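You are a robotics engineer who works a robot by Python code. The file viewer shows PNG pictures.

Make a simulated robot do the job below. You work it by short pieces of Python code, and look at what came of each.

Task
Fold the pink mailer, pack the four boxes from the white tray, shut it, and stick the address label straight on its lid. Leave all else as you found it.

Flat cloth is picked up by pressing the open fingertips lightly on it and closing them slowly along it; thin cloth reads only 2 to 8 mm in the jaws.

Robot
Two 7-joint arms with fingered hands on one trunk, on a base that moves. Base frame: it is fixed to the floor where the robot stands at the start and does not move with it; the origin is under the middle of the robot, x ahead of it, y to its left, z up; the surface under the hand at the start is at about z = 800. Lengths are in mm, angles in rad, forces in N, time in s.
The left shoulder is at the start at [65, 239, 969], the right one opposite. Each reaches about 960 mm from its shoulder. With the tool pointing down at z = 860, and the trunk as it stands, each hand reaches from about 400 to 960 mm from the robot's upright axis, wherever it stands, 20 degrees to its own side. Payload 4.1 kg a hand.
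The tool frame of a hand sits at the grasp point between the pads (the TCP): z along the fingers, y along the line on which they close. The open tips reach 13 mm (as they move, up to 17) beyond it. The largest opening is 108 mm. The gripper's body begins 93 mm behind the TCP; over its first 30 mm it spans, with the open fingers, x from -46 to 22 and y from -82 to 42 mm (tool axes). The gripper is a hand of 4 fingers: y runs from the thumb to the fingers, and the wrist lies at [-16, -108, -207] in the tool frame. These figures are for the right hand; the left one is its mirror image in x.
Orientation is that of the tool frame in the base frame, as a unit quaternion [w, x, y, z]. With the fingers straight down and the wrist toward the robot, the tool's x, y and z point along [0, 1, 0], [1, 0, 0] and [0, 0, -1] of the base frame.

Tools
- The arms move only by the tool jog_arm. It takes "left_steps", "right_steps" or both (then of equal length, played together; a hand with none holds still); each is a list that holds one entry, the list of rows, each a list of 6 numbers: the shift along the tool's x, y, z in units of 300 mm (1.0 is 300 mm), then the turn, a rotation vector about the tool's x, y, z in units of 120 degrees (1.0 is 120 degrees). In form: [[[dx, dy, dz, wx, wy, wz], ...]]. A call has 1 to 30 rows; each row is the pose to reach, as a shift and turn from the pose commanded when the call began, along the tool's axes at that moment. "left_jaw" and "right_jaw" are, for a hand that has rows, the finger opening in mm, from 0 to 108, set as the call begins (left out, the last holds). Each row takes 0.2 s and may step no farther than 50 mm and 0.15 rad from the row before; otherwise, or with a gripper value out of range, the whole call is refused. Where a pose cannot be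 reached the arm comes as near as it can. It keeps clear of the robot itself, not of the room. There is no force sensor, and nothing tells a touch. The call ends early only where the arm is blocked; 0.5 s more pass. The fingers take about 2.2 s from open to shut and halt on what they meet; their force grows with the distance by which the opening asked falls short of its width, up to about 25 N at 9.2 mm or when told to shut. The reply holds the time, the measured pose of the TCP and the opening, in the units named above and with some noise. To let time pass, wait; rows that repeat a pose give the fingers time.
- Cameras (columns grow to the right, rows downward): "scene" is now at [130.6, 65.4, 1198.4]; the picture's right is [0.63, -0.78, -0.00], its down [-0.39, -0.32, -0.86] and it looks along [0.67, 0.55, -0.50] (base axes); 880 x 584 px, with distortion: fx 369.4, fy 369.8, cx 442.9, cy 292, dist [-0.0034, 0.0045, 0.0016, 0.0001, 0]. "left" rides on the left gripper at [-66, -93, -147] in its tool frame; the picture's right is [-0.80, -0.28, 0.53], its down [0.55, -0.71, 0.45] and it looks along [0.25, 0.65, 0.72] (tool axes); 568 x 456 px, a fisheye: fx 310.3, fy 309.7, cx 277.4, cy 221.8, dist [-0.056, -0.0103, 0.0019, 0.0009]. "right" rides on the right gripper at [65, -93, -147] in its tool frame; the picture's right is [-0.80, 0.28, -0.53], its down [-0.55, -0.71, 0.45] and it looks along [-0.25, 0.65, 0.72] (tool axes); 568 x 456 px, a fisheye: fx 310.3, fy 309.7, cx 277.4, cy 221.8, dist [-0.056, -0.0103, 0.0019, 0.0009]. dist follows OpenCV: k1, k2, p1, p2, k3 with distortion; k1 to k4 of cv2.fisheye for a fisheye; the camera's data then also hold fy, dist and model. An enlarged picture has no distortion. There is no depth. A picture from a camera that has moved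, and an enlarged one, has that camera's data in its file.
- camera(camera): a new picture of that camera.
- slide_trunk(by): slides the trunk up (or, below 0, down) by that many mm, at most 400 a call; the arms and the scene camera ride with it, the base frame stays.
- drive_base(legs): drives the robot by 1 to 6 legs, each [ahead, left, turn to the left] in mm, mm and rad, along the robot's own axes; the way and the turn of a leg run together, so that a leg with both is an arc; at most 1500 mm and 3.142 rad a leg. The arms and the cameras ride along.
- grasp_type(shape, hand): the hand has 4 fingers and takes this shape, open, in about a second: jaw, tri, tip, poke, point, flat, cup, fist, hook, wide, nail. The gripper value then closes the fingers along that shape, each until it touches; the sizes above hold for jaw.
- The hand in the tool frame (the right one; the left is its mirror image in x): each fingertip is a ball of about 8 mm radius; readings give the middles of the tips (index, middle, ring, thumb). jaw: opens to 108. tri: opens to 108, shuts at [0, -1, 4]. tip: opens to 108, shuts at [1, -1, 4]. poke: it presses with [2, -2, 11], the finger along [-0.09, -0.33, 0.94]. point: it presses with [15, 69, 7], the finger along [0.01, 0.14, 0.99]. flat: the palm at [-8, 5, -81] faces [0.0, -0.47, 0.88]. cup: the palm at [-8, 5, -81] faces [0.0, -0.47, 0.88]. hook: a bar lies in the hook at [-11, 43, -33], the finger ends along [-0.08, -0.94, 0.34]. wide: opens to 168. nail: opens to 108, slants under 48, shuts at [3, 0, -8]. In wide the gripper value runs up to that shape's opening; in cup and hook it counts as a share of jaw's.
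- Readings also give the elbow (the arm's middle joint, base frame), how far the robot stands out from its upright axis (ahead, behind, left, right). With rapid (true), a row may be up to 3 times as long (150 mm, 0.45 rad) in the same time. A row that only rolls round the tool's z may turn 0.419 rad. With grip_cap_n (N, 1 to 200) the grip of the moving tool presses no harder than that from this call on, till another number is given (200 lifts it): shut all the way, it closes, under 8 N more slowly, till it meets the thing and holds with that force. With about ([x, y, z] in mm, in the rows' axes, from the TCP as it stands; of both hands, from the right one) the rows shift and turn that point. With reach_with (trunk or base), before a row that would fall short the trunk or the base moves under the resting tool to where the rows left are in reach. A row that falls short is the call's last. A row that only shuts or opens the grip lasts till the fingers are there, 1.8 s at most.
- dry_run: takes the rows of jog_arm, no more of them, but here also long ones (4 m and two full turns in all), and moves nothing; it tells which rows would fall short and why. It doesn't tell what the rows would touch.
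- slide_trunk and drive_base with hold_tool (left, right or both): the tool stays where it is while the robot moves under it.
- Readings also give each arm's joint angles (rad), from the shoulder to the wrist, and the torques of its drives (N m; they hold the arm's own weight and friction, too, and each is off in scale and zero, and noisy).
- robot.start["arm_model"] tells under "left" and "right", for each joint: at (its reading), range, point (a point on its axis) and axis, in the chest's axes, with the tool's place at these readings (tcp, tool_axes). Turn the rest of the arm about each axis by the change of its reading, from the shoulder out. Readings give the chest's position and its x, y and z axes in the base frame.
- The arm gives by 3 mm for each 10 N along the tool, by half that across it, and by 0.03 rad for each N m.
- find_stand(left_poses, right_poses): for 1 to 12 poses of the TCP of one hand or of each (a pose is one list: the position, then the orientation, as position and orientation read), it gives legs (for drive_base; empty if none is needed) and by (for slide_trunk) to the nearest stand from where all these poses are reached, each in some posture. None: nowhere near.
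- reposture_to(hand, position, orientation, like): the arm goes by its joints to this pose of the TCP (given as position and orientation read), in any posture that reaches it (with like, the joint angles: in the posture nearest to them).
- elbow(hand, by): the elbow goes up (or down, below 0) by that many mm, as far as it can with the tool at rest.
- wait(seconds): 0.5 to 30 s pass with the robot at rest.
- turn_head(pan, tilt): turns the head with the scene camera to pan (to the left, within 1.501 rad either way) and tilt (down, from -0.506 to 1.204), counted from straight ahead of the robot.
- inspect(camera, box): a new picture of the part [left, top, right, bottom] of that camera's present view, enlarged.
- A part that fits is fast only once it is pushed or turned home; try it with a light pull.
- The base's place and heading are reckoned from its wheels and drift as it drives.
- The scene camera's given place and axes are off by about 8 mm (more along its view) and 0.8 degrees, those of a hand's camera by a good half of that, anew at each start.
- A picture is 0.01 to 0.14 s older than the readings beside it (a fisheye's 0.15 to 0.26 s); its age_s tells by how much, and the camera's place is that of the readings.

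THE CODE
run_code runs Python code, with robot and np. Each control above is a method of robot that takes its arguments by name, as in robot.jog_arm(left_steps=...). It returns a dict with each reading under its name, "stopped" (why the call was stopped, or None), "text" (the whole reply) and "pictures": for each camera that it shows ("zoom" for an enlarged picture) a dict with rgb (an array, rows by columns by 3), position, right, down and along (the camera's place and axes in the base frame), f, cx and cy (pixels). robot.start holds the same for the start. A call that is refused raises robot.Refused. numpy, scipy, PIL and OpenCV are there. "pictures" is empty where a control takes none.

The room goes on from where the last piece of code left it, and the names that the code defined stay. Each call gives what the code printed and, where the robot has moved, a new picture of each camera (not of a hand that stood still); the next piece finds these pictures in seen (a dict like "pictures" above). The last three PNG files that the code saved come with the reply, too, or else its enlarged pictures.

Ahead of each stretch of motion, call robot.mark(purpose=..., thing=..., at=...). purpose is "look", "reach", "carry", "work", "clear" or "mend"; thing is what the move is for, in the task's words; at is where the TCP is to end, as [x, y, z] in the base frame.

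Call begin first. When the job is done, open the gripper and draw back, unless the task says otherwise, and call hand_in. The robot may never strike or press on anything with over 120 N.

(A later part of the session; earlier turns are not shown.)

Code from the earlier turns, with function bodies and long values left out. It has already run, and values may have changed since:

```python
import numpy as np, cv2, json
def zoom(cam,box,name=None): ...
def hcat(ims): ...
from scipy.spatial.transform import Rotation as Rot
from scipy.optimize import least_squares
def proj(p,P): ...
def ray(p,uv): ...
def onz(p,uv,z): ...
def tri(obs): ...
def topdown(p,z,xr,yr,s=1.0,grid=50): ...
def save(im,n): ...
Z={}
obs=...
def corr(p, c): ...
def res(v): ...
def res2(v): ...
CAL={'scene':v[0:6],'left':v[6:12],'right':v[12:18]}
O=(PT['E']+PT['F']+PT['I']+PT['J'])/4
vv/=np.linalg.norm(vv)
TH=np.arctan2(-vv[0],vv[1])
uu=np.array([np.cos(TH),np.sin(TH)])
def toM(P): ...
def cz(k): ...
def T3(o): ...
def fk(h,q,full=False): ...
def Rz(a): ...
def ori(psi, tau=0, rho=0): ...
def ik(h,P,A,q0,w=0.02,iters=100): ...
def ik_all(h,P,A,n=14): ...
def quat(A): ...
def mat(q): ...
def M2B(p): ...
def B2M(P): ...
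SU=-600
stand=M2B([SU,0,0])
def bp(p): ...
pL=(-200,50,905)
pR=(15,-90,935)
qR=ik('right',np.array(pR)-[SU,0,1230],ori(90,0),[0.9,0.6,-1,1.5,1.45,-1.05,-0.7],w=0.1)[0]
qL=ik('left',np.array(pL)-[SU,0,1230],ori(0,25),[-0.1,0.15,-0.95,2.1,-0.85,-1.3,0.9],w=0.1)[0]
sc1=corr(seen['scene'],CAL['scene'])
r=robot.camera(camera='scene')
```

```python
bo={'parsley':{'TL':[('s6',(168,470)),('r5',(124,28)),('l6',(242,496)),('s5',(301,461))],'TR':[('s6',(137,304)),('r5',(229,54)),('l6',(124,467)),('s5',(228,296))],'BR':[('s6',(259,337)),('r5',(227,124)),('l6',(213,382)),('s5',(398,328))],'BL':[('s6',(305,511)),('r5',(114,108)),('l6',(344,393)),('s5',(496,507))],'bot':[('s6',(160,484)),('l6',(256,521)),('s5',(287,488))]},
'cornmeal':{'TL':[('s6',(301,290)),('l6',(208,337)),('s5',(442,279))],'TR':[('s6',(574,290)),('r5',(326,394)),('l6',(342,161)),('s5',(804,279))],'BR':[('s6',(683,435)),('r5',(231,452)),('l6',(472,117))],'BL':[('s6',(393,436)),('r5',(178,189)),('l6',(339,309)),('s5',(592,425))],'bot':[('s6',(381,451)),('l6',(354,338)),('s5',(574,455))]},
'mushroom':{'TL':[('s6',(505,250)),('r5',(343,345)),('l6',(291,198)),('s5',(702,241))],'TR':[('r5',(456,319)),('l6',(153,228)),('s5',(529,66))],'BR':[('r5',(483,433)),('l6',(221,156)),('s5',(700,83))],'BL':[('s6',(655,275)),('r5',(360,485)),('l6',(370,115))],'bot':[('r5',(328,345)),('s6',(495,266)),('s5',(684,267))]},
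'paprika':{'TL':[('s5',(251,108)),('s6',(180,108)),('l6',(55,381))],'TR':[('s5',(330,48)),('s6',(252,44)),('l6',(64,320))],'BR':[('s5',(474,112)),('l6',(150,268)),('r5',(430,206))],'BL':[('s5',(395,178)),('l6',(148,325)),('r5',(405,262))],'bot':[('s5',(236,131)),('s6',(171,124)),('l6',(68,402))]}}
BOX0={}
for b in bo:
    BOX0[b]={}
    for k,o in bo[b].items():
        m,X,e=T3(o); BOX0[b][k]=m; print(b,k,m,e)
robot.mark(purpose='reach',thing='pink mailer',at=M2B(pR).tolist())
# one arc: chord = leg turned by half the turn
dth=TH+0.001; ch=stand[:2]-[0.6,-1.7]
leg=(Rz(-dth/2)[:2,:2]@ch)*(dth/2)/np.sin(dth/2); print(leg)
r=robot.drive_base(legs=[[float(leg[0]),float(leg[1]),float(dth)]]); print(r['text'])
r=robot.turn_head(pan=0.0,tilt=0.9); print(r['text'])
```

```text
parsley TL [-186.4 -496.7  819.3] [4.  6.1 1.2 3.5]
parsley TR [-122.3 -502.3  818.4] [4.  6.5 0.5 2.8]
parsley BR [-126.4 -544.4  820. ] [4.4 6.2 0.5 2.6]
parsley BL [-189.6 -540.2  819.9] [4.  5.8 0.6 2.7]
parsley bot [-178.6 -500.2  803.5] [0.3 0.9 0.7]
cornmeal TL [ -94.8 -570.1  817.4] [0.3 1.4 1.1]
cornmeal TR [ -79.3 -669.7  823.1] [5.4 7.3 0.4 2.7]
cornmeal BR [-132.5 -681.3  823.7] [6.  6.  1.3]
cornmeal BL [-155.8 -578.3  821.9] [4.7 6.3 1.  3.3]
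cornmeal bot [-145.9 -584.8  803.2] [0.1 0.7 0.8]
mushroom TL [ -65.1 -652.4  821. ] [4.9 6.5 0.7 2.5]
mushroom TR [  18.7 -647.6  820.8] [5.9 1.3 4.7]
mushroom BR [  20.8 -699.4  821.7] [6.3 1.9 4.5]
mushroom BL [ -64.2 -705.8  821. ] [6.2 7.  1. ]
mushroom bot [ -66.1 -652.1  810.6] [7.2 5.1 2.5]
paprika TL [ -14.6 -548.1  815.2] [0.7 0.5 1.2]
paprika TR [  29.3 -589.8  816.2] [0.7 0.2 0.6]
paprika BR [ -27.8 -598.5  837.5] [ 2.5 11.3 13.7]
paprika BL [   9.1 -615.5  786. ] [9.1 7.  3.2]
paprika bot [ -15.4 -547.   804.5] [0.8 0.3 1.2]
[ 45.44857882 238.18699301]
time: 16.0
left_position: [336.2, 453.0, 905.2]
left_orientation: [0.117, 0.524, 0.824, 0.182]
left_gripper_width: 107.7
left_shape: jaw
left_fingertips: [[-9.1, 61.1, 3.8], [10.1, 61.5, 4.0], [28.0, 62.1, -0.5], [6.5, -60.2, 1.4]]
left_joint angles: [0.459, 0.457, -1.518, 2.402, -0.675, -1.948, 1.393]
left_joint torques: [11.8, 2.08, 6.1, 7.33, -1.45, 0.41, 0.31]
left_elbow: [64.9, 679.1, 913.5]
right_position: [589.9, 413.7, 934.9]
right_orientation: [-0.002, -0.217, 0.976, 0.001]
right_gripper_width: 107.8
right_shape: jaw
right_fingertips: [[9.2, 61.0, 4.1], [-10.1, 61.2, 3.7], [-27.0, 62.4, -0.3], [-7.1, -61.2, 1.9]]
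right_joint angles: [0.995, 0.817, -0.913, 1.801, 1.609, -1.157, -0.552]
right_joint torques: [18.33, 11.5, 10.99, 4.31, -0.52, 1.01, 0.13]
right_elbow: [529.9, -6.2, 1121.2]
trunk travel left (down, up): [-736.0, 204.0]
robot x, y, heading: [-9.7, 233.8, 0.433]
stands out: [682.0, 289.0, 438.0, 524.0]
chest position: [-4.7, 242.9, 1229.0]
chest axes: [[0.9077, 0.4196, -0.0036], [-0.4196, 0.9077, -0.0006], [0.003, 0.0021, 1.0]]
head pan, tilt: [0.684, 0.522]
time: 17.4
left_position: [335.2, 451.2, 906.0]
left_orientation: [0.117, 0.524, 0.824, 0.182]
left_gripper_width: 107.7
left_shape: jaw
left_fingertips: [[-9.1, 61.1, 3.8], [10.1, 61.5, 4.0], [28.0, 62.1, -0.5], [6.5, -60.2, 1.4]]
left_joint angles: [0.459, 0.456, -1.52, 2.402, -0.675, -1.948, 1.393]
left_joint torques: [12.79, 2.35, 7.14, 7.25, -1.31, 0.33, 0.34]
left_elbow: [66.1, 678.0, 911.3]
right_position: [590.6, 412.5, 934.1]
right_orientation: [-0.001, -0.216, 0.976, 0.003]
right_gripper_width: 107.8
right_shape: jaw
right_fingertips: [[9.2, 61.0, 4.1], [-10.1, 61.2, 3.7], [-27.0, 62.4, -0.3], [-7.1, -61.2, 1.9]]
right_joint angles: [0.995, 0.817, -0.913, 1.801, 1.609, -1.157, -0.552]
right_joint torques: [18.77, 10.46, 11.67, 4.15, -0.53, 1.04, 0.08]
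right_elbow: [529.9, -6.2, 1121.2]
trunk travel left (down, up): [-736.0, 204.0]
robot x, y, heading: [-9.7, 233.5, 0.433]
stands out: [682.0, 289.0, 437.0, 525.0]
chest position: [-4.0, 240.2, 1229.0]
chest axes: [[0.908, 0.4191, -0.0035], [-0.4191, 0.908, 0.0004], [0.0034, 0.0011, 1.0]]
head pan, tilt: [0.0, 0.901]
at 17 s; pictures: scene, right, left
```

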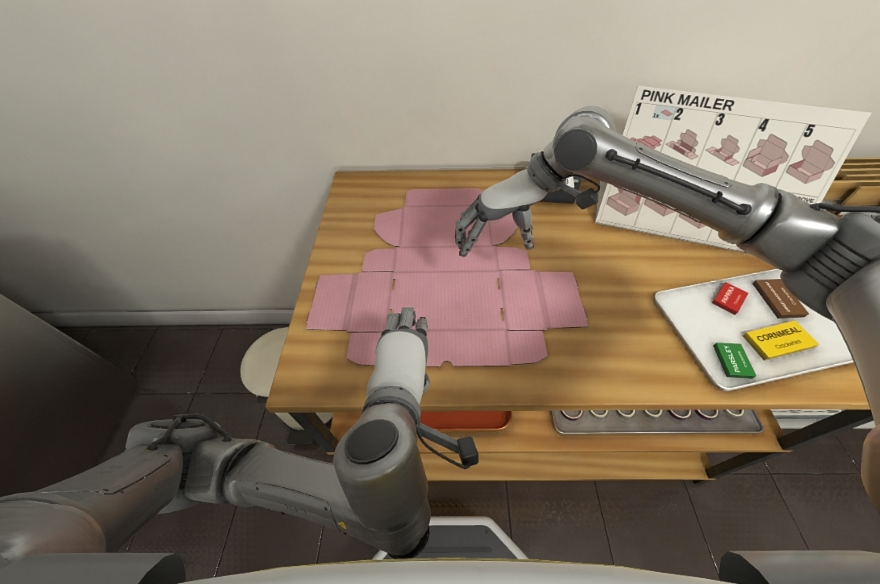

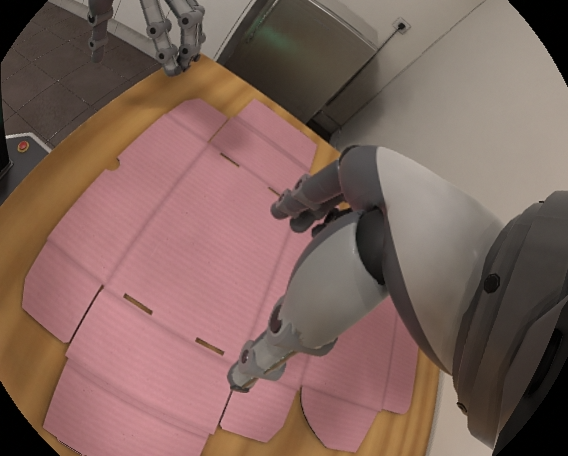

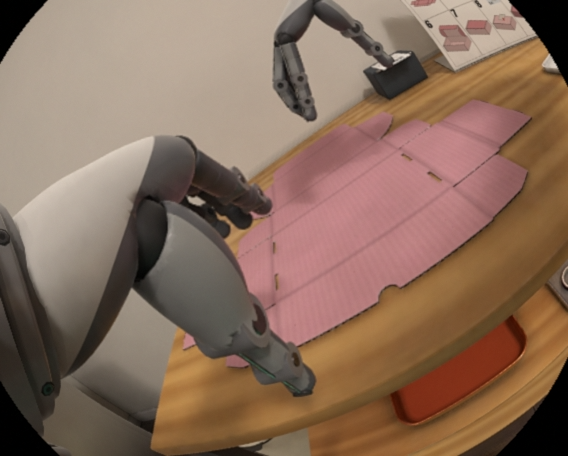

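```python
last=r
Z['s8']=zoom('scene',[440,245,605,375],'z1.png')
Z['s9']=zoom('scene',[295,245,460,375],'z2.png')
Z['r7']=zoom('right',[15,225,255,456]); Z['r8']=zoom('right',[90,85,325,215])
save(hcat([Z['r7']['rgb'],Z['r8']['rgb']]),'z3.png')
```

```text
at 17 s; pictures: z1.png, z2.png, z3.png
```

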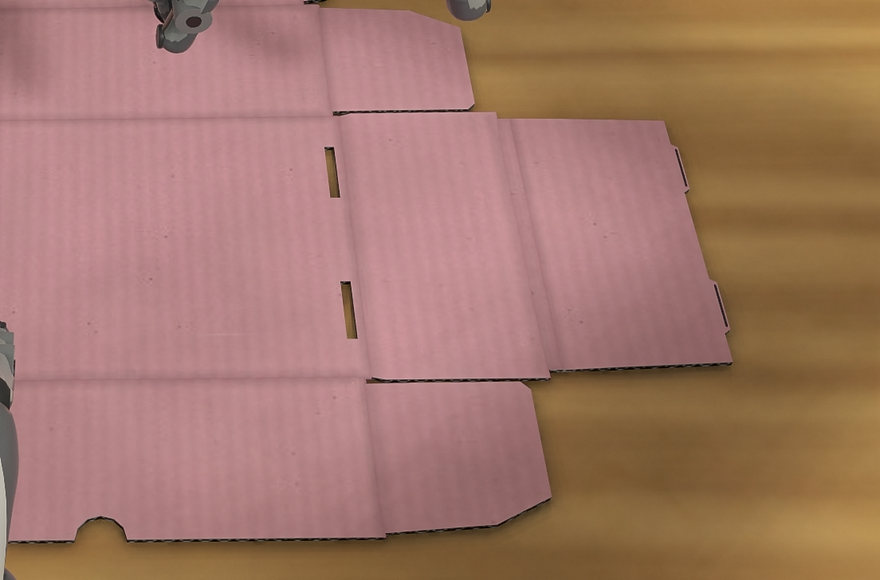

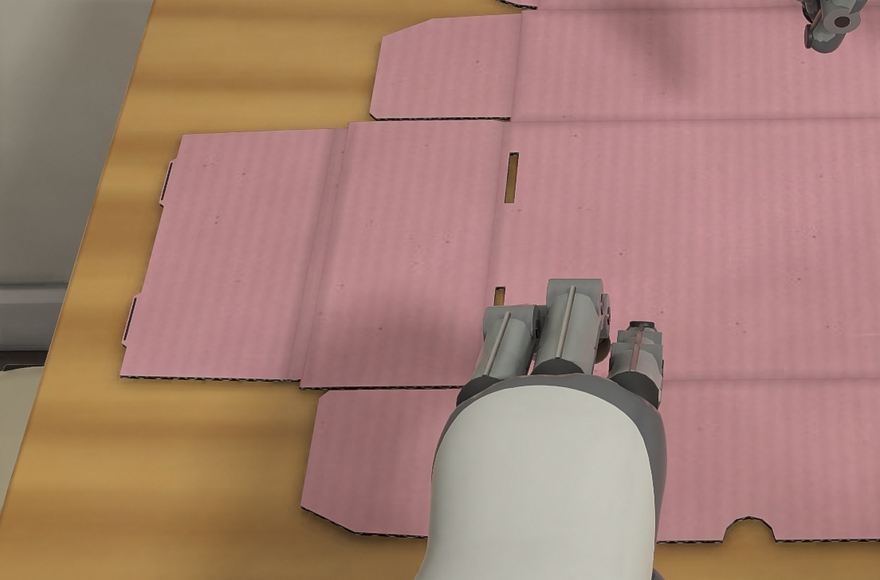

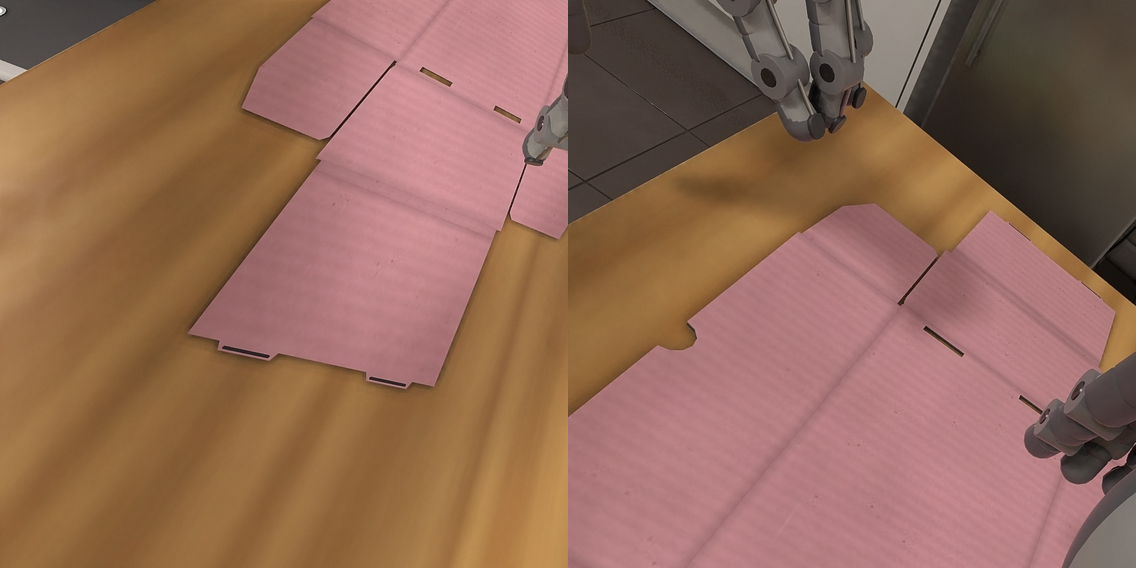

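```python
Z['l7']=zoom('left',[385,90,540,235]); Z['l8']=zoom('left',[255,225,415,360])
save(hcat([Z['l7']['rgb'],Z['l8']['rgb']]),'z1.png')
Z['l9']=zoom('left',[265,0,405,130]); Z['r9']=zoom('right',[80,0,215,85])
save(hcat([Z['l9']['rgb'],Z['r9']['rgb']]),'z2.png')
```

```text
at 17 s; pictures: z1.png, z2.png
```

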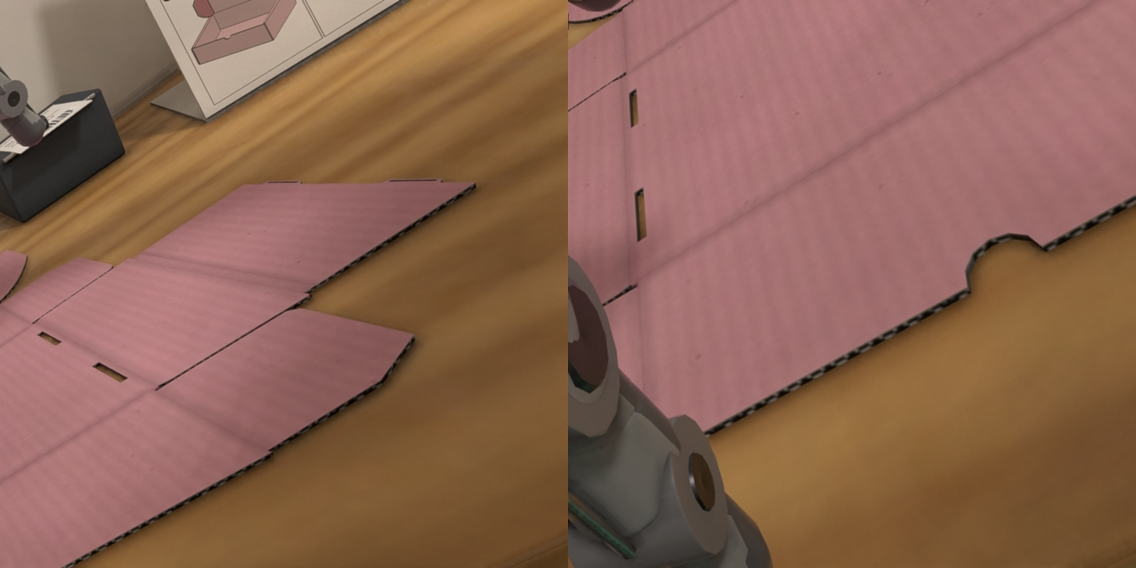

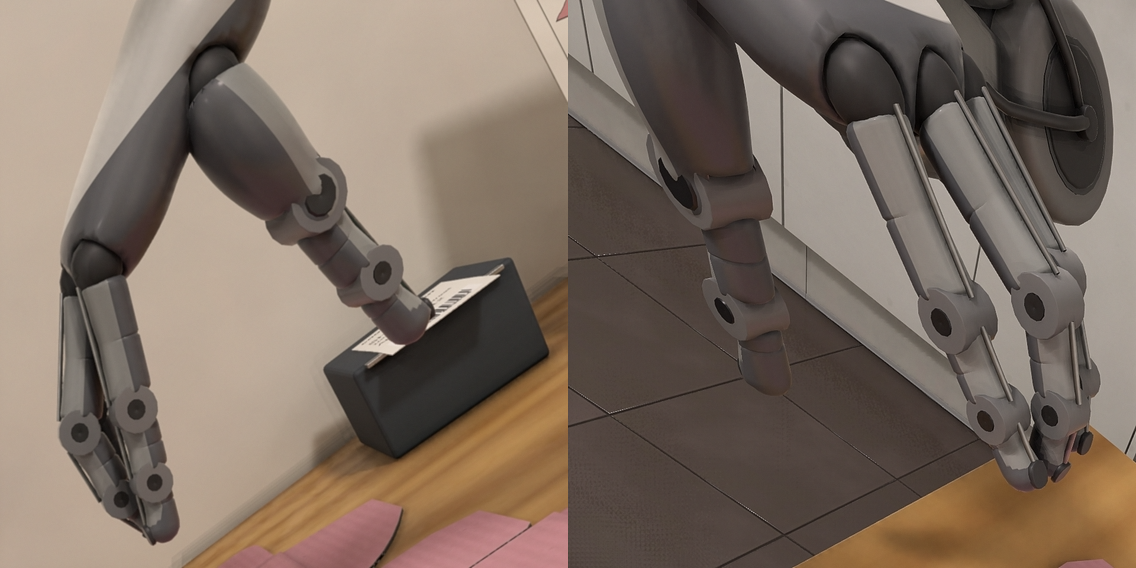

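```python
# symmetric model points (u, v>0); sign gives the side
MP={'A':(70.5,280),'B':(-70.5,280),'C':(-136,188.5),'D':(-148,164),'E':(40.3,113.6),'F':(-40.3,113.6),'G':(77.5,198),'H':(-77.5,198),'N':(-153.5,117),'notch':(-153.5,11),'O':(272,177),'P':(219,177)}
mn=list(MP)
o0=[]
for k,(n,s) in {'A':('A',-1),'B':('B',-1),'C':('C',-1),'D':('D',-1),'E':('E',-1),'F':('F',-1),'G':('G',-1),'H':('H',-1),'I':('E',1),'J':('F',1),'K':('C',1),'L':('D',1),'M':('B',1),'N':('N',1),'O':('O',-1),'P':('P',-1)}.items():
    for c,uv in obs[k]: o0.append((c,n,s,uv))
o0+=[('s3','O',1,(72,149)),('s3','P',1,(26,196))]
o2=[('s8',n,s,uv) for n,s,uv in [('A',-1,(664,121)),('B',-1,(732,362)),('C',-1,(551,496)),('D',-1,(498,524)),('E',-1,(332,172.5)),('F',-1,(348.5,310)),('G',-1,(496.5,112.5)),('H',-1,(550,378)),('N',-1,(386,536)),('notch',1,(74,540)),('notch',-1,(127,539))]]
o2+=[('s9',n,1,uv) for n,uv in [('E',(512,178)),('C',(302,507)),('D',(355,531)),('B',(121,376)),('A',(183,135)),('G',(349,123)),('H',(300,386))]]
o2+=[('r7',n,-1,uv) for n,uv in [('B',(188.5,332)),('A',(435,386)),('H',(316,157)),('G',(500,231)),('C',(242,108)),('D',(260,67)),('F',(436,76.5)),('E',(507.5,114.5)),('N',(311,16))]]
o2+=[('r8',n,s,uv) for n,s,uv in [('B',1,(423,210)),('A',1,(548,312)),('F',1,(375.5,341)),('C',1,(307,203)),('D',1,(273,207)),('N',1,(230,233)),('notch',1,(119,322)),('notch',-1,(87,346))]]
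o2+=[('l7',n,-1,uv) for n,uv in [('A',(244,185)),('B',(475,183)),('C',(414,334)),('D',(374,386)),('E',(49.5,338)),('F',(110,372)),('H',(311,293)),('N',(272,454))]]
o2+=[('l8',n,s,uv) for n,s,uv in [('E',1,(65,107.5)),('F',1,(73,214.5)),('notch',1,(399,288)),('notch',-1,(477,247))]]
free=[o for b in ('parsley','cornmeal','mushroom') for k,o in bo[b].items() if k!='bot']
free+=[[('s4',(265,267)),('r2',(202,305)),('l3',(289,338.5))],[('s4',(530,298.5)),('r2',(378,407.5)),('l3',(424,185))],[('s4',(557.5,168)),('r2',(432.5,302)),('l3',(253,161.5))],[('s4',(318,142.5)),('r2',(282,205)),('l3',(133.5,297))]]
F0=np.array([tri([(cz(c),uv) for c,uv in o])[0] for o in free])
setof=lambda c: 2 if c in('s8','s9','r7','r8','r9','l7','l8','l9') else (1 if c in('s6','s7','r5','r6','l6') else 0)
ci={'s':0,'l':1,'r':2}
def unpack(v): return v[:18].reshape(3,6),v[18:72].reshape(3,3,6),v[72],v[73:79].reshape(2,3),v[79:79+2*len(mn)].reshape(-1,2),v[79+2*len(mn):].reshape(-1,3)
def res3(v):
    C,Nz,z,ps,mp,fr=unpack(v); cams={}
    def cam(c):
        if c not in cams: cams[c]=corr(Z[c],C[ci[c[0]]]+Nz[setof(c),ci[c[0]]])
        return cams[c]
    out=[]
    for oo,p in ((o0,ps[0]),(o2,ps[1])):
        R2=Rz(p[2])[:2,:2]
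        for c,n,s,uv in oo:
            xy=p[:2]+R2@(mp[mn.index(n)]*[1,s]); out.append(proj(cam(c),[xy[0],xy[1],z])[0]-uv)
    for o,X in zip(free,fr):
        for c,uv in o: out.append((proj(cam(c),X)[0]-uv)/2)
    out=list(np.ravel(out))
    for i,s in enumerate((1,.55,.55)): out+=list(C[i,:3]/(s*np.array([4,4,7])))+list(C[i,3:]/(s*0.008))
    out+=list((Nz/np.array([.7,.7,.7,.0015,.0015,.0015])).ravel())
    return np.array(out)
v0=np.r_[np.zeros(72),803,O,TH,O,TH,np.array([MP[k] for k in mn]).ravel(),F0.ravel()]
s3=least_squares(res3,v0,x_scale='jac',max_nfev=20)
C,Nz,zt,ps,mp,fr=unpack(s3.x); cov=np.linalg.inv(s3.jac.T@s3.jac); sd=np.sqrt(np.diag(cov))
print(C.round(4)); print(Nz.round(4)); print('z',zt,sd[72]); print(ps,sd[73:79]); print(dict(zip(mn,mp.round(1).tolist()))); print(np.sqrt(np.mean(s3.fun**2)),np.abs(s3.fun).max())
```

```text
code20:39: RuntimeWarning: invalid value encountered in sqrt
  C,Nz,zt,ps,mp,fr=unpack(s3.x); cov=np.linalg.inv(s3.jac.T@s3.jac); sd=np.sqrt(np.diag(cov))
[[ 6.4250e-01  3.9979e+00 -6.6163e+00 -7.9000e-03 -1.1100e-02  1.1700e-02]
 [ 1.1316e+00  2.2515e+00  1.1726e+00 -1.8000e-03  1.1000e-02  6.0000e-03]
 [ 4.9611e+00  1.0513e+00 -5.4785e+00  2.2000e-03  1.0000e-03 -6.2000e-03]]
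[[[ 5.050e-02 -9.800e-02 -2.577e-01 -5.000e-04 -4.000e-04 -5.000e-04]
  [ 2.054e-01  3.046e-01  4.134e-01  7.000e-04 -2.000e-04  2.000e-04]
  [-3.314e-01  2.238e-01  3.432e-01 -3.000e-04  0.000e+00 -4.000e-04]]

 [[ 3.700e-03  2.740e-02  9.010e-02  0.000e+00  2.000e-04  7.000e-04]
  [ 3.094e-01 -2.460e-02 -1.028e-01  1.000e-04  7.000e-04 -0.000e+00]
  [ 3.783e-01 -2.144e-01 -3.590e-02  3.000e-04  5.000e-04 -2.000e-04]]

 [[-3.450e-02  1.929e-01  1.015e-01  1.000e-04 -2.000e-04  3.000e-04]
  [-4.002e-01 -5.210e-02 -2.718e-01 -1.000e-03  8.000e-04  5.000e-04]
  [ 4.554e-01  9.700e-02 -4.884e-01  2.000e-04 -4.000e-04 -1.000e-04]]]
z 800.8332954213682 1.504011439189105
[[-1.21057083e+03 -3.19583376e+02  4.35234623e-01]
 [-1.21429964e+03 -3.15923728e+02  4.32078688e-01]] [       nan        nan 0.00203618        nan        nan 0.0021744 ]
{'A': [1994.0, 281.5], 'B': [1852.6, 281.4], 'C': [1786.7, 189.8], 'D': [1774.4, 164.8], 'E': [1963.6, 114.4], 'F': [1882.5, 114.3], 'G': [2000.8, 199.4], 'H': [1845.6, 199.5], 'N': [1768.7, 117.8], 'notch': [1768.7, 11.3], 'O': [2196.4, 178.2], 'P': [2143.4, 178.1]}
0.692189483949299 4.537696724551779
at 17 s; pictures: none, as the robot has not moved
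```

```python
def res4(v):
    mp=unpack(v)[4]; return np.r_[res3(v),(mp[mn.index('E'),0]+mp[mn.index('F'),0])*10]
s3=least_squares(res4,v0,x_scale='jac',max_nfev=20)
C,Nz,zt,ps,mp,fr=unpack(s3.x); sd=np.sqrt(np.diag(np.linalg.inv(s3.jac.T@s3.jac)))
print('z',zt,sd[72]); print(ps,sd[73:79]); print(dict(zip(mn,mp.round(1).tolist())))
CAL={'scene':C[0],'left':C[1],'right':C[2]}
R0=Rz(ps[0][2])[:2,:2]
FR=np.c_[(fr[:,:2]-ps[0][:2])@R0,fr[:,2]]; print(FR.round(1))
O=ps[1][:2].copy(); TH=ps[1][2]; uu=np.array([np.cos(TH),np.sin(TH)]); vv=np.array([-np.sin(TH),np.cos(TH)]); ZT=zt
RM=Rz(TH)
def poseM(r,h): return B2M(np.array(r[h+'_position'])),RM.T@mat(r[h+'_orientation'])
robot.mark(purpose='reach',thing='pink mailer',at=M2B((-165,50,815)).tolist())
r=robot.grasp_type(shape='nail',hand='left'); print(r['text']); last=r
for h in ('left','right'): print(h,poseM(r,h)[0].round(1))
```

```text
z 800.8334000323016 1.6385968913219924
[[5.33181628e+02 4.91212648e+02 4.35234570e-01]
 [5.32002911e+02 4.89365094e+02 4.32078647e-01]] [1.00663731 1.17769824 0.00204996 0.88390267 0.98626617 0.00217557]
{'A': [71.0, 281.5], 'B': [-70.5, 281.4], 'C': [-136.4, 189.8], 'D': [-148.6, 164.8], 'E': [40.5, 114.4], 'F': [-40.5, 114.3], 'G': [77.8, 199.4], 'H': [-77.5, 199.5], 'N': [-154.3, 117.8], 'notch': [-154.3, 11.3], 'O': [273.3, 178.2], 'P': [220.4, 178.1]}
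[[-181.3 -500.1  813.9]
 [-117.2 -505.5  813.8]
 [-120.9 -548.4  814.8]
 [-184.6 -544.3  814.3]
 [ -97.6 -569.7  816.8]
 [ -72.3 -675.8  817.4]
 [-124.3 -688.2  816.9]
 [-149.8 -583.1  815.9]
 [ -58.5 -657.9  815.7]
 [  30.1 -654.1  815.3]
 [  33.4 -707.6  815.4]
 [ -55.6 -712.3  815.2]
 [ 286.3 -236.6  872.9]
 [ 277.3 -312.   872.9]
 [ 390.6 -326.   873.6]
 [ 399.7 -250.9  873.8]]
time: 18.4
left_position: [335.1, 451.2, 906.0]
left_orientation: [0.117, 0.524, 0.824, 0.182]
left_gripper_width: 100.3
left_shape: nail
left_fingertips: [[-0.1, 61.1, 2.6], [9.2, -3.6, -49.6], [27.5, -7.2, -54.0], [6.5, -60.2, 1.4]]
left_joint angles: [0.459, 0.456, -1.52, 2.402, -0.675, -1.948, 1.393]
left_joint torques: [12.75, 2.08, 6.87, 6.71, -1.21, 0.31, 0.32]
left_elbow: [66.1, 678.0, 911.3]
right_position: [590.5, 412.6, 934.2]
right_orientation: [-0.001, -0.216, 0.976, 0.003]
right_gripper_width: 107.8
right_shape: jaw
right_fingertips: [[9.2, 61.0, 4.1], [-10.1, 61.2, 3.7], [-27.0, 62.4, -0.3], [-7.1, -61.2, 1.9]]
right_joint angles: [0.995, 0.817, -0.913, 1.801, 1.609, -1.157, -0.552]
right_joint torques: [18.38, 10.67, 12.0, 3.75, -0.49, 0.96, 0.07]
right_elbow: [529.9, -6.2, 1121.2]
trunk travel left (down, up): [-736.0, 204.0]
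robot x, y, heading: [-9.7, 233.6, 0.433]
stands out: [682.0, 289.0, 437.0, 525.0]
chest position: [-4.0, 240.2, 1229.0]
chest axes: [[0.908, 0.4191, -0.0035], [-0.4191, 0.908, 0.0004], [0.0034, 0.0011, 1.0]]
head pan, tilt: [0.0, 0.901]
left [-194.8   47.8  906. ]
right [ 21.  -94.2 934.2]
at 18 s; pictures: scene, left
```

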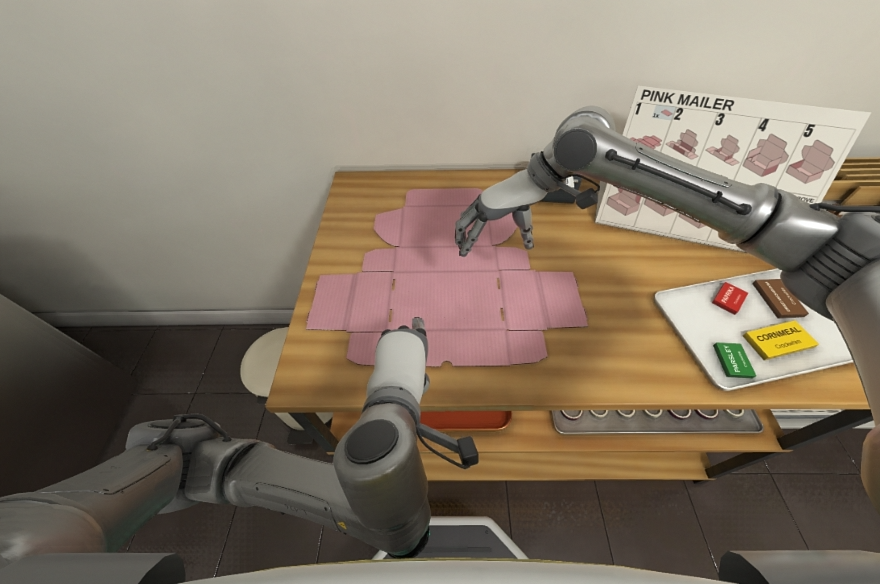

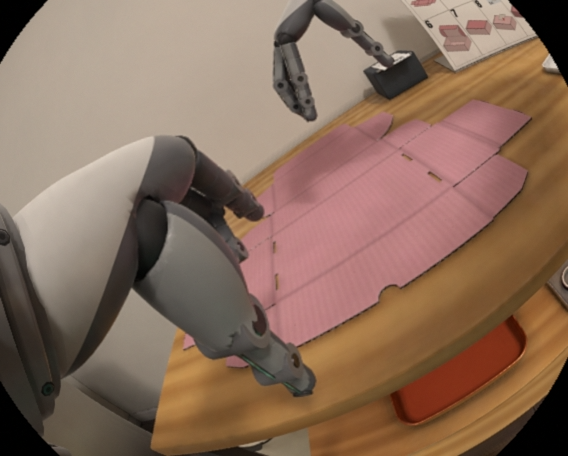

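```python
from scipy.spatial.transform import Slerp
CMD={h:poseM(last,h) for h in ('left','right')}
def seg(a,b,step=30,rstep=0.11,n=None,ease=False):
    (p0,A0),(p1,A1)=a,b; p0=np.array(p0,float); p1=np.array(p1,float)
    rv=Rot.from_matrix(A0.T@A1).as_rotvec()
    if n is None: n=max(1,int(np.ceil(max(np.linalg.norm(p1-p0)/step,np.linalg.norm(rv)/rstep)*(1.35 if ease else 1))))
    ts=np.arange(1,n+1)/n
    if ease: ts=0.35*ts+0.65*(3*ts**2-2*ts**3)
    return [(p0+t*(p1-p0),A0@Rot.from_rotvec(rv*t).as_matrix()) for t in ts]
def curve(start,wps,step=30,rstep=0.11,n=None,rnd=0.35):
    # smooth path through corner-rounded waypoints
    W=[(np.array(start[0],float),start[1])]+[(np.array(p,float),A) for p,A in wps]
    def mix(a,b,t): return (a[0]+t*(b[0]-a[0]),a[1]@Rot.from_rotvec(t*Rot.from_matrix(a[1].T@b[1]).as_rotvec()).as_matrix())
    D=[W[0]]
    for i in range(1,len(W)-1):
        l0=np.linalg.norm(W[i][0]-W[i-1][0])+1e-6; l1=np.linalg.norm(W[i+1][0]-W[i][0])+1e-6; d=rnd*min(l0,l1)
        a=mix(W[i],W[i-1],d/l0); b=mix(W[i],W[i+1],d/l1)
        D+=seg(D[-1],a,n=20)
        for t in np.arange(1,13)/12: D.append(mix(mix(a,W[i],t),mix(W[i],b,t),t))
    D+=seg(D[-1],W[-1],n=20)
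    s=np.r_[0,np.cumsum([max(np.linalg.norm(b[0]-a[0])/step,np.linalg.norm(Rot.from_matrix(a[1].T@b[1]).as_rotvec())/rstep,1e-9) for a,b in zip(D[:-1],D[1:])])]
    if n is None: n=max(1,int(np.ceil(s[-1]*1.2)))
    ts=np.arange(1,n+1)/n; ts=0.6*ts+0.4*(3*ts**2-2*ts**3); out=[]
    for t in ts*s[-1]:
        i=min(max(np.searchsorted(s,t)-1,0),len(D)-2); out.append(mix(D[i],D[i+1],min(1,(t-s[i])/(s[i+1]-s[i]))))
    return out
def rows(h,path):
    p0,A0=CMD[h]
    return [[float(x) for x in np.r_[A0.T@(np.array(p)-p0)/300,Rot.from_matrix(A0.T@A).as_rotvec()/np.radians(120)]] for p,A in path]
def tips(r,h):
    p,A=poseM(r,h); return p+np.array(r[h+'_fingertips'])@A.T
def report(r,hs=('left','right')):
    extra=[l for l in r['text'].split('\n') if not l.startswith(('left_','right_','trunk travel','robot x','stands out','chest','head pan'))]
    print(' | '.join(extra),'| stopped:',r['stopped'])
    for h in hs:
        p,A=poseM(r,h); e=Rot.from_matrix(A@CMD[h][1].T).as_rotvec()
        print(' ',h,'pos',p.round(1),'err',(p-CMD[h][0]).round(1),np.degrees(e).round(1),'w',r[h+'_gripper_width'],'q',np.round(r[h+'_joint angles'],2),'tq',r[h+'_joint torques'])
        print('     tips tool',r[h+'_fingertips'],'idx',tips(r,h)[0].round(1),'thumb',tips(r,h)[3].round(1))
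def dry(L=None,R=None):
    kw={}
    if L: kw['left_steps']=[rows('left',L)]
    if R: kw['right_steps']=[rows('right',R)]
    print(robot.dry_run(**kw)['text'])
def go(L=None,R=None,lj=None,rj=None,sync=(),quiet=False,**kw):
    global last
    if L and R:
        n=max(len(L),len(R)); L=L+[L[-1]]*(n-len(L)); R=R+[R[-1]]*(n-len(R))
    n=len(L or R)
    for i in range(0,n,30):
        k=dict(kw)
        if L: k['left_steps']=[rows('left',L[i:i+30])]
        if R: k['right_steps']=[rows('right',R[i:i+30])]
        if i==0 and lj is not None: k['left_jaw']=float(lj)
        if i==0 and rj is not None: k['right_jaw']=float(rj)
        r=robot.jog_arm(**k); last=r
        if L: CMD['left']=(np.array(L[i:i+30][-1][0],float),L[i:i+30][-1][1])
        if R: CMD['right']=(np.array(R[i:i+30][-1][0],float),R[i:i+30][-1][1])
        if r['stopped']: print('STOPPED',r['text']); break
    if not quiet: report(r,[h for h,x in (('left',L),('right',R)) if x])
    if r['stopped']:
        for h,x in (('left',L),('right',R)):
            if x: CMD[h]=poseM(r,h)
        raise RuntimeError('stopped')
    return r
def mark(purpose,thing,p): robot.mark(purpose=purpose,thing=thing,at=[float(x) for x in M2B(p)])
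Lp=curve(CMD['left'],[((-158,45,826),ori(0,25))],n=8)
Rp=curve(CMD['right'],[((22,-55,828),ori(90,1))],n=8)
dry(Lp,Rp)
mark('reach','pink mailer',(22,-55,828))
r=go(Lp,Rp,lj=30,rj=70)
```

```text
every row is in reach
left fingertips at the last pose, as now bent (base frame): [[422.0, 487.0, 848.0], [344.0, 462.0, 869.0], [330.0, 475.0, 875.0], [318.0, 448.0, 798.0]]
right fingertips at the last pose, as now bent (base frame): [[540.0, 501.0, 826.0], [557.0, 510.0, 826.0], [573.0, 517.0, 830.0], [606.0, 397.0, 826.0]]
time: 23.0 | left joints allow a turn about the tool's z of: [2.793, -1.222] | right joints allow a turn about the tool's z of: [2.443, -2.618] | stopped: None
  left pos [-156.5   44.6  826.6] err [ 1.5 -0.4  0.6] [ 0.2 -0.  -0.2] w 31.2 q [ 0.34  0.5  -1.41  2.16 -0.69 -1.62  1.46] tq [12.07, 1.74, 6.74, 7.72, -1.37, 0.3, 0.37]
     tips tool [[-1.7, 22.9, -7.6], [10.3, -3.7, -51.3], [26.7, -7.1, -58.8], [-0.2, -22.0, -9.4]] idx [-139.    42.8  843.2] thumb [-180.4   44.5  825.8]
  right pos [ 22.9 -54.1 829.6] err [0.9 0.9 1.6] [-0.5  0.2  0.2] w 70.8 q [ 0.91  0.66 -1.01  1.64  1.48 -1.04 -0.63] tq [18.65, 8.13, 11.2, 4.53, -0.54, 0.87, -0.02]
     tips tool [[8.0, 42.7, 3.9], [-9.9, 41.9, 4.0], [-26.5, 44.0, -0.5], [-4.8, -43.5, 3.2]] idx [ 14.8 -11.4 826.1] thumb [ 27.9 -97.6 826. ]
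at 23 s; pictures: scene, right, left
```

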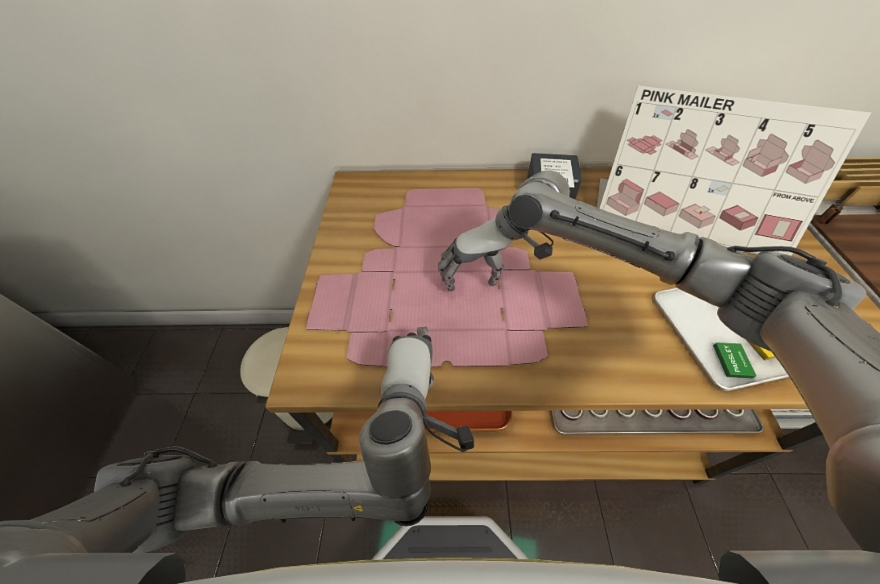

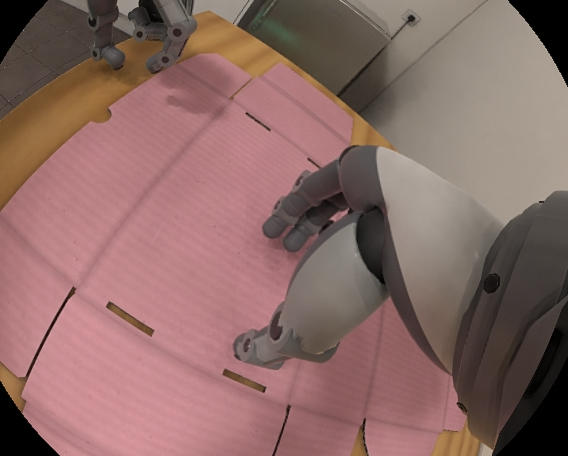

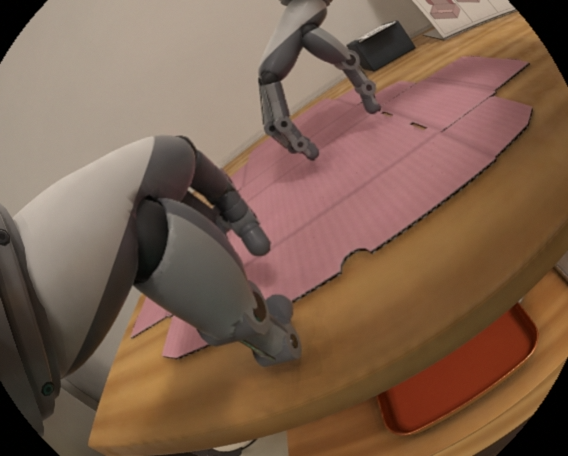

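```python
def zc(cam,box):
    return corr(zoom(cam,box),CAL[cam])
def zat(cam,pM,half):
    p=corr(seen[cam],CAL[cam]); u,v=proj(p,M2B(pM))[0]; H,W=p['rgb'].shape[:2]
    hw=half*(1.5 if cam=='scene' else 1)
    return zc(cam,[int(max(0,u-hw)),int(max(0,v-half)),int(min(W,u+hw)),int(min(H,v+half))])
def draw(p,ptsM,col=(0,255,0),line=False,im=None):
    im=p['rgb'].copy() if im is None else im
    uv=proj(p,np.array([M2B(q) for q in ptsM]))
    for a in uv: cv2.circle(im,(int(round(a[0])),int(round(a[1]))),2,col,-1)
    if line: cv2.polylines(im,[np.round(uv).astype(np.int32)],False,col,1,cv2.LINE_AA)
    return im
T=tips(last,'left')
a=zat('right',T[3]+[10,0,12],45); b=zat('right',T[3],22); c=zat('left',T[3],50)
ia=draw(a,T[[0,3]]); ib=draw(b,[T[3]+[x,0,0] for x in(-10,0,10)],line=True); ib=draw(b,[T[3]+[0,0,x] for x in(-10,0,10)],line=True,im=ib)
save(cv2.resize(hcat([ia,ib,draw(c,T[[0,3]])]),None,fx=1.2,fy=1.2),'z1.png')
```

```text
at 23 s; pictures: none, as the robot has not moved
```

View /workdir/runs/start0/z1.png

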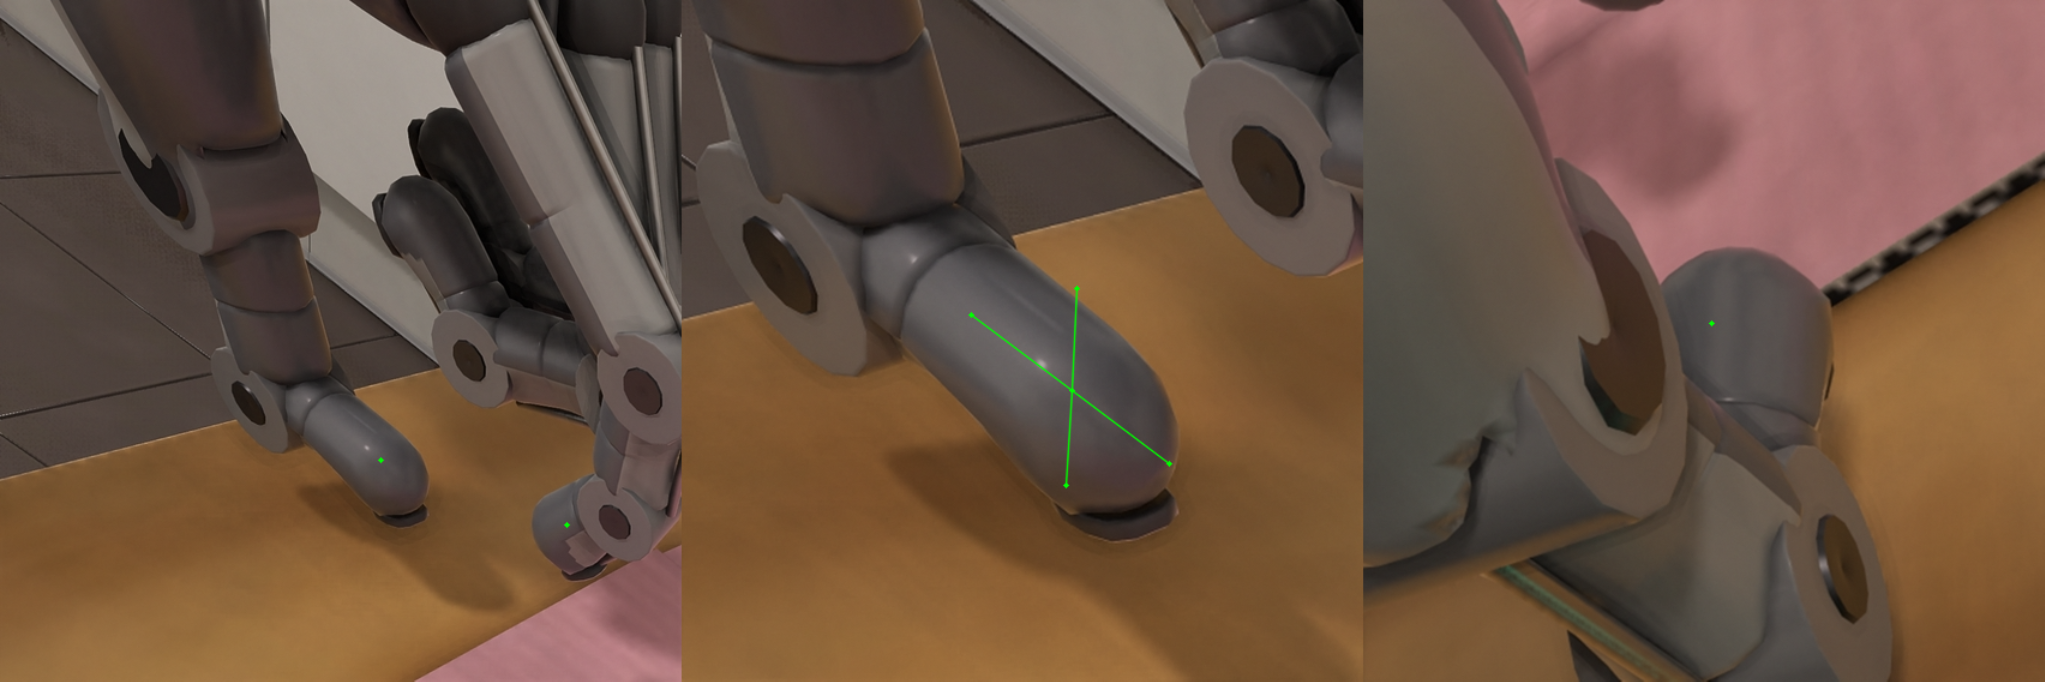

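```python
pL,AL=poseM(last,'left')
def TT(o):
    X,e=tri(o); m=B2M(X); return m.round(1),(AL.T@(m-pL)).round(1),np.round(e,1)
print('IP hub',TT([(b,(83.7,225)),(c,(399.8,472.5))]))
print('ball',TT([(b,(355,372.5)),(c,(322,275))]))
print('MCP hub',TT([(a,(128,146)),(c,(214,275))]))
for nm,p,px in (('r',b,70/1.2),('l',c,82/1.2)):
    d=M2B(T[3])-p['position']; print(nm,'scale mm/px',(d@p['along'])/p['f'],px*(d@p['along'])/p['f'],p['f'],p['cx'],p['cy'])
def onplane(p,uv,axis,val):
    d=RM.T@ray(p,uv); c0=B2M(p['position']); return c0+d*(val-c0[axis])/d[axis]
for nm,uv in {'ballc':(355,372.5),'nail front':(1168/1.2-568,530/1.2),'nail near side':(1100/1.2-568,538/1.2),'nail far':(1170/1.2-568,492/1.2),'nail back':(1057/1.2-568,507/1.2)}.items():
    print(nm,[onplane(b,uv,1,vq).round(1) for vq in (38.5,44.5,50.5)])
print('knuckle bottom',onplane(b,(845/1.2-568,374/1.2),1,35).round(1),'hub',onplane(b,(83.7,225),1,34).round(1))
TR_=tips(last,'right')
d=zat('left',(TR_[0]+TR_[3])/2+[0,0,20],75)
save(draw(d,TR_),'a1.png')
```

```text
IP hub (array([-205. ,   38.9,  819.8]), array([ -5.9, -46.8, -14.4]), array([0.8, 0.8]))
ball (array([-177.3,   44.6,  821.4]), array([ -0.1, -21. ,  -4.1]), array([1., 1.]))
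MCP hub (array([-214.4,   31.8,  855. ]), array([-12.9, -40.4, -50.2]), array([0.8, 0.8]))
r scale mm/px 0.1165001090980119 6.795839697384028 1765.8 1523.2 1551.6
l scale mm/px 0.10243253935314721 6.999556855798394 1563.8 308.6 -168.6
ballc [array([-172.4,   38.5,  827.7]), array([-176.6,   44.5,  822.8]), array([-180.8,   50.5,  817.9])]
nail front [array([-166. ,   38.5,  823.9]), array([-170. ,   44.5,  818.9]), array([-174. ,   50.5,  813.9])]
nail near side [array([-172.5,   38.5,  817.9]), array([-176.7,   44.5,  812.7]), array([-180.9,   50.5,  807.5])]
nail far [array([-166.1,   38.5,  827.8]), array([-170.1,   44.5,  823. ]), array([-174.1,   50.5,  818.1])]
nail back [array([-176.9,   38.5,  817.8]), array([-181.3,   44.5,  812.6]), array([-185.6,   50.5,  807.4])]
knuckle bottom [-195.2   35.   818.5] hub [-200.1   34.   825. ]
at 23 s; pictures: a1.png
```

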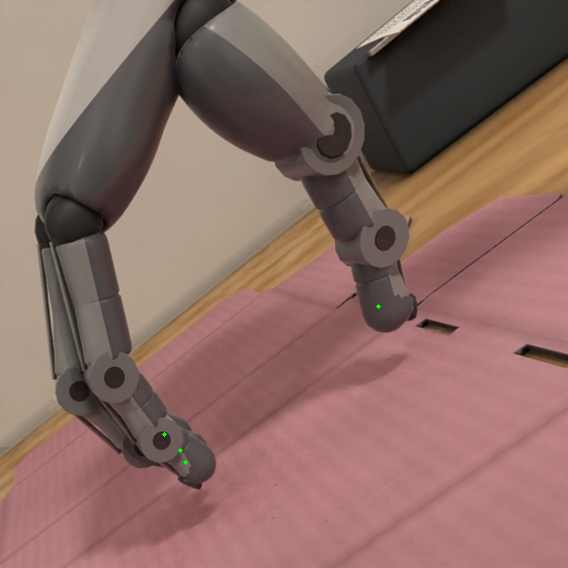

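```python
NT=np.array([-0.2,-22.0,-9.4])   # thumb reading point, nail shape at 30
def at(pt,A,off=NT): return (np.array(pt,float)-A@off,A)
Lp=seg(CMD['left'],at((-171,45,813),ori(0,12)),n=5,ease=True)
Rp=seg(CMD['right'],((22,-55,814),ori(90,1)),n=2)+seg(((22,-55,814),ori(90,1)),((22,-55,806.5),ori(90,1)),n=3)
mark('reach','pink mailer',(22,-55,806.5))
r=go(Lp,Rp)
print(tips(r,'right').round(1))
```

```text
time: 24.6 | left joints allow a turn about the tool's z of: [2.269, -1.047] | right joints allow a turn about the tool's z of: [2.618, -2.618] | stopped: None
  left pos [-146.    44.3  808.3] err [ 1.6 -0.9 -0.1] [ 0.1 -0.2 -0.3] w 31.2 q [ 0.36  0.47 -1.29  2.18 -0.39 -1.65  1.38] tq [13.95, 1.44, 7.51, 7.4, -1.52, 0.26, 0.4]
     tips tool [[-1.7, 22.9, -7.6], [10.3, -3.7, -51.3], [26.7, -7.1, -58.8], [-0.2, -22.0, -9.4]] idx [-125.2   42.5  820.6] thumb [-169.4   44.2  812.8]
  right pos [ 22.3 -52.1 815.4] err [0.3 2.9 8.9] [-0.5 -0.2 -0.3] w 70.2 q [ 0.89  0.64 -1.02  1.62  1.45 -1.02 -0.64] tq [11.29, 9.82, 3.99, 0.16, -0.75, -0.31, -0.18]
     tips tool [[8.6, 42.8, 3.9], [-9.9, 41.9, 4.0], [-26.5, 44.0, -0.5], [-4.8, -43.5, 3.2]] idx [ 13.9  -9.2 811.9] thumb [ 26.9 -95.6 811.8]
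[[ 13.9  -9.2 811.9]
 [ 32.4 -10.2 811.8]
 [ 49.   -8.2 816.4]
 [ 26.9 -95.6 811.8]]
at 25 s; pictures: scene, right, left
```

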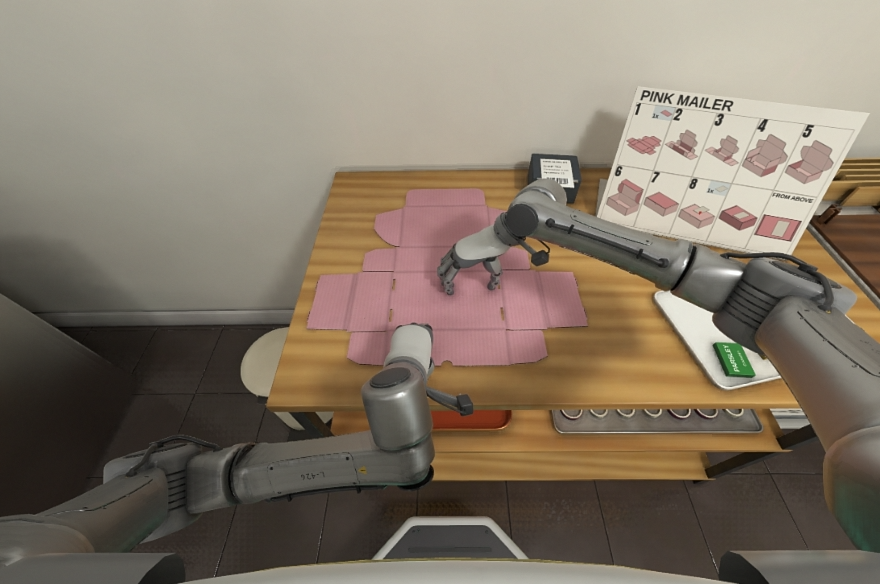

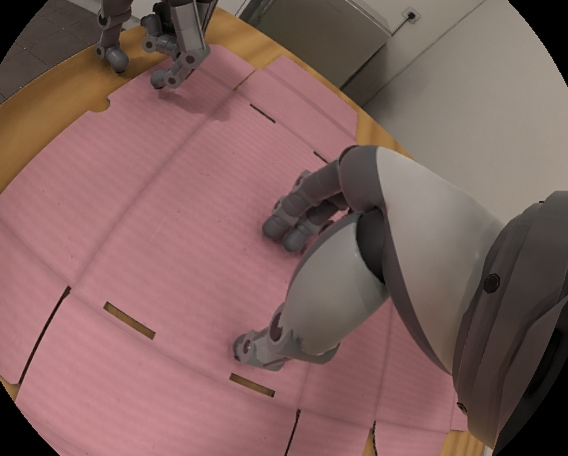

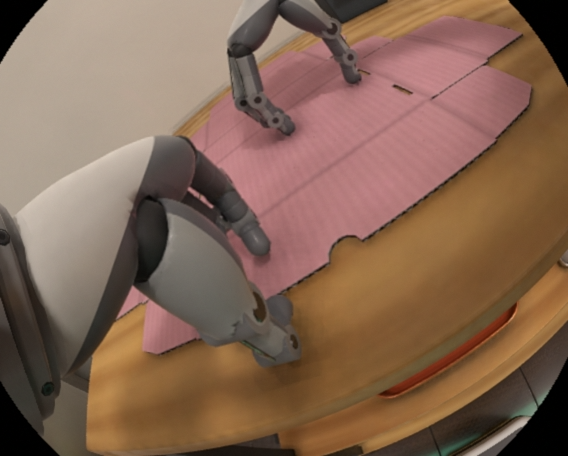

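```python
ZT=803.0
cnt=[0]
def show(*ims,s=1.0):
    cnt[0]+=1; im=hcat(list(ims))
    if s!=1: im=cv2.resize(im,None,fx=s,fy=s)
    save(im,'v%03d.png'%cnt[0])
T=tips(last,'left')
b=zat('right',T[3]+[8,0,-5],24); c=zat('left',T[3]+[10,-10,-5],55)
edge=[(-154.3,y,803) for y in (-10,11,30,45,60,80)]
show(draw(b,[T[3]],im=draw(b,edge,line=True)),draw(c,[T[3]],im=draw(c,edge,line=True)),s=1.3)
def wrench(r,h,r0):
    # outside force at the TCP from the change in drive torques
    P,A,pts,axs=fk(h,r[h+'_joint angles'],True); J=np.cross(axs,(P-pts)/1000)
    dt=np.array(r[h+'_joint torques'])-np.array(r0[h+'_joint torques'])
    w=1/np.array([.5,.5,.5,.3,.08,.08,.05])
    return -np.linalg.lstsq(J*w[:,None],dt*w,rcond=None)[0]
```

```text
at 25 s; pictures: v001.png
```

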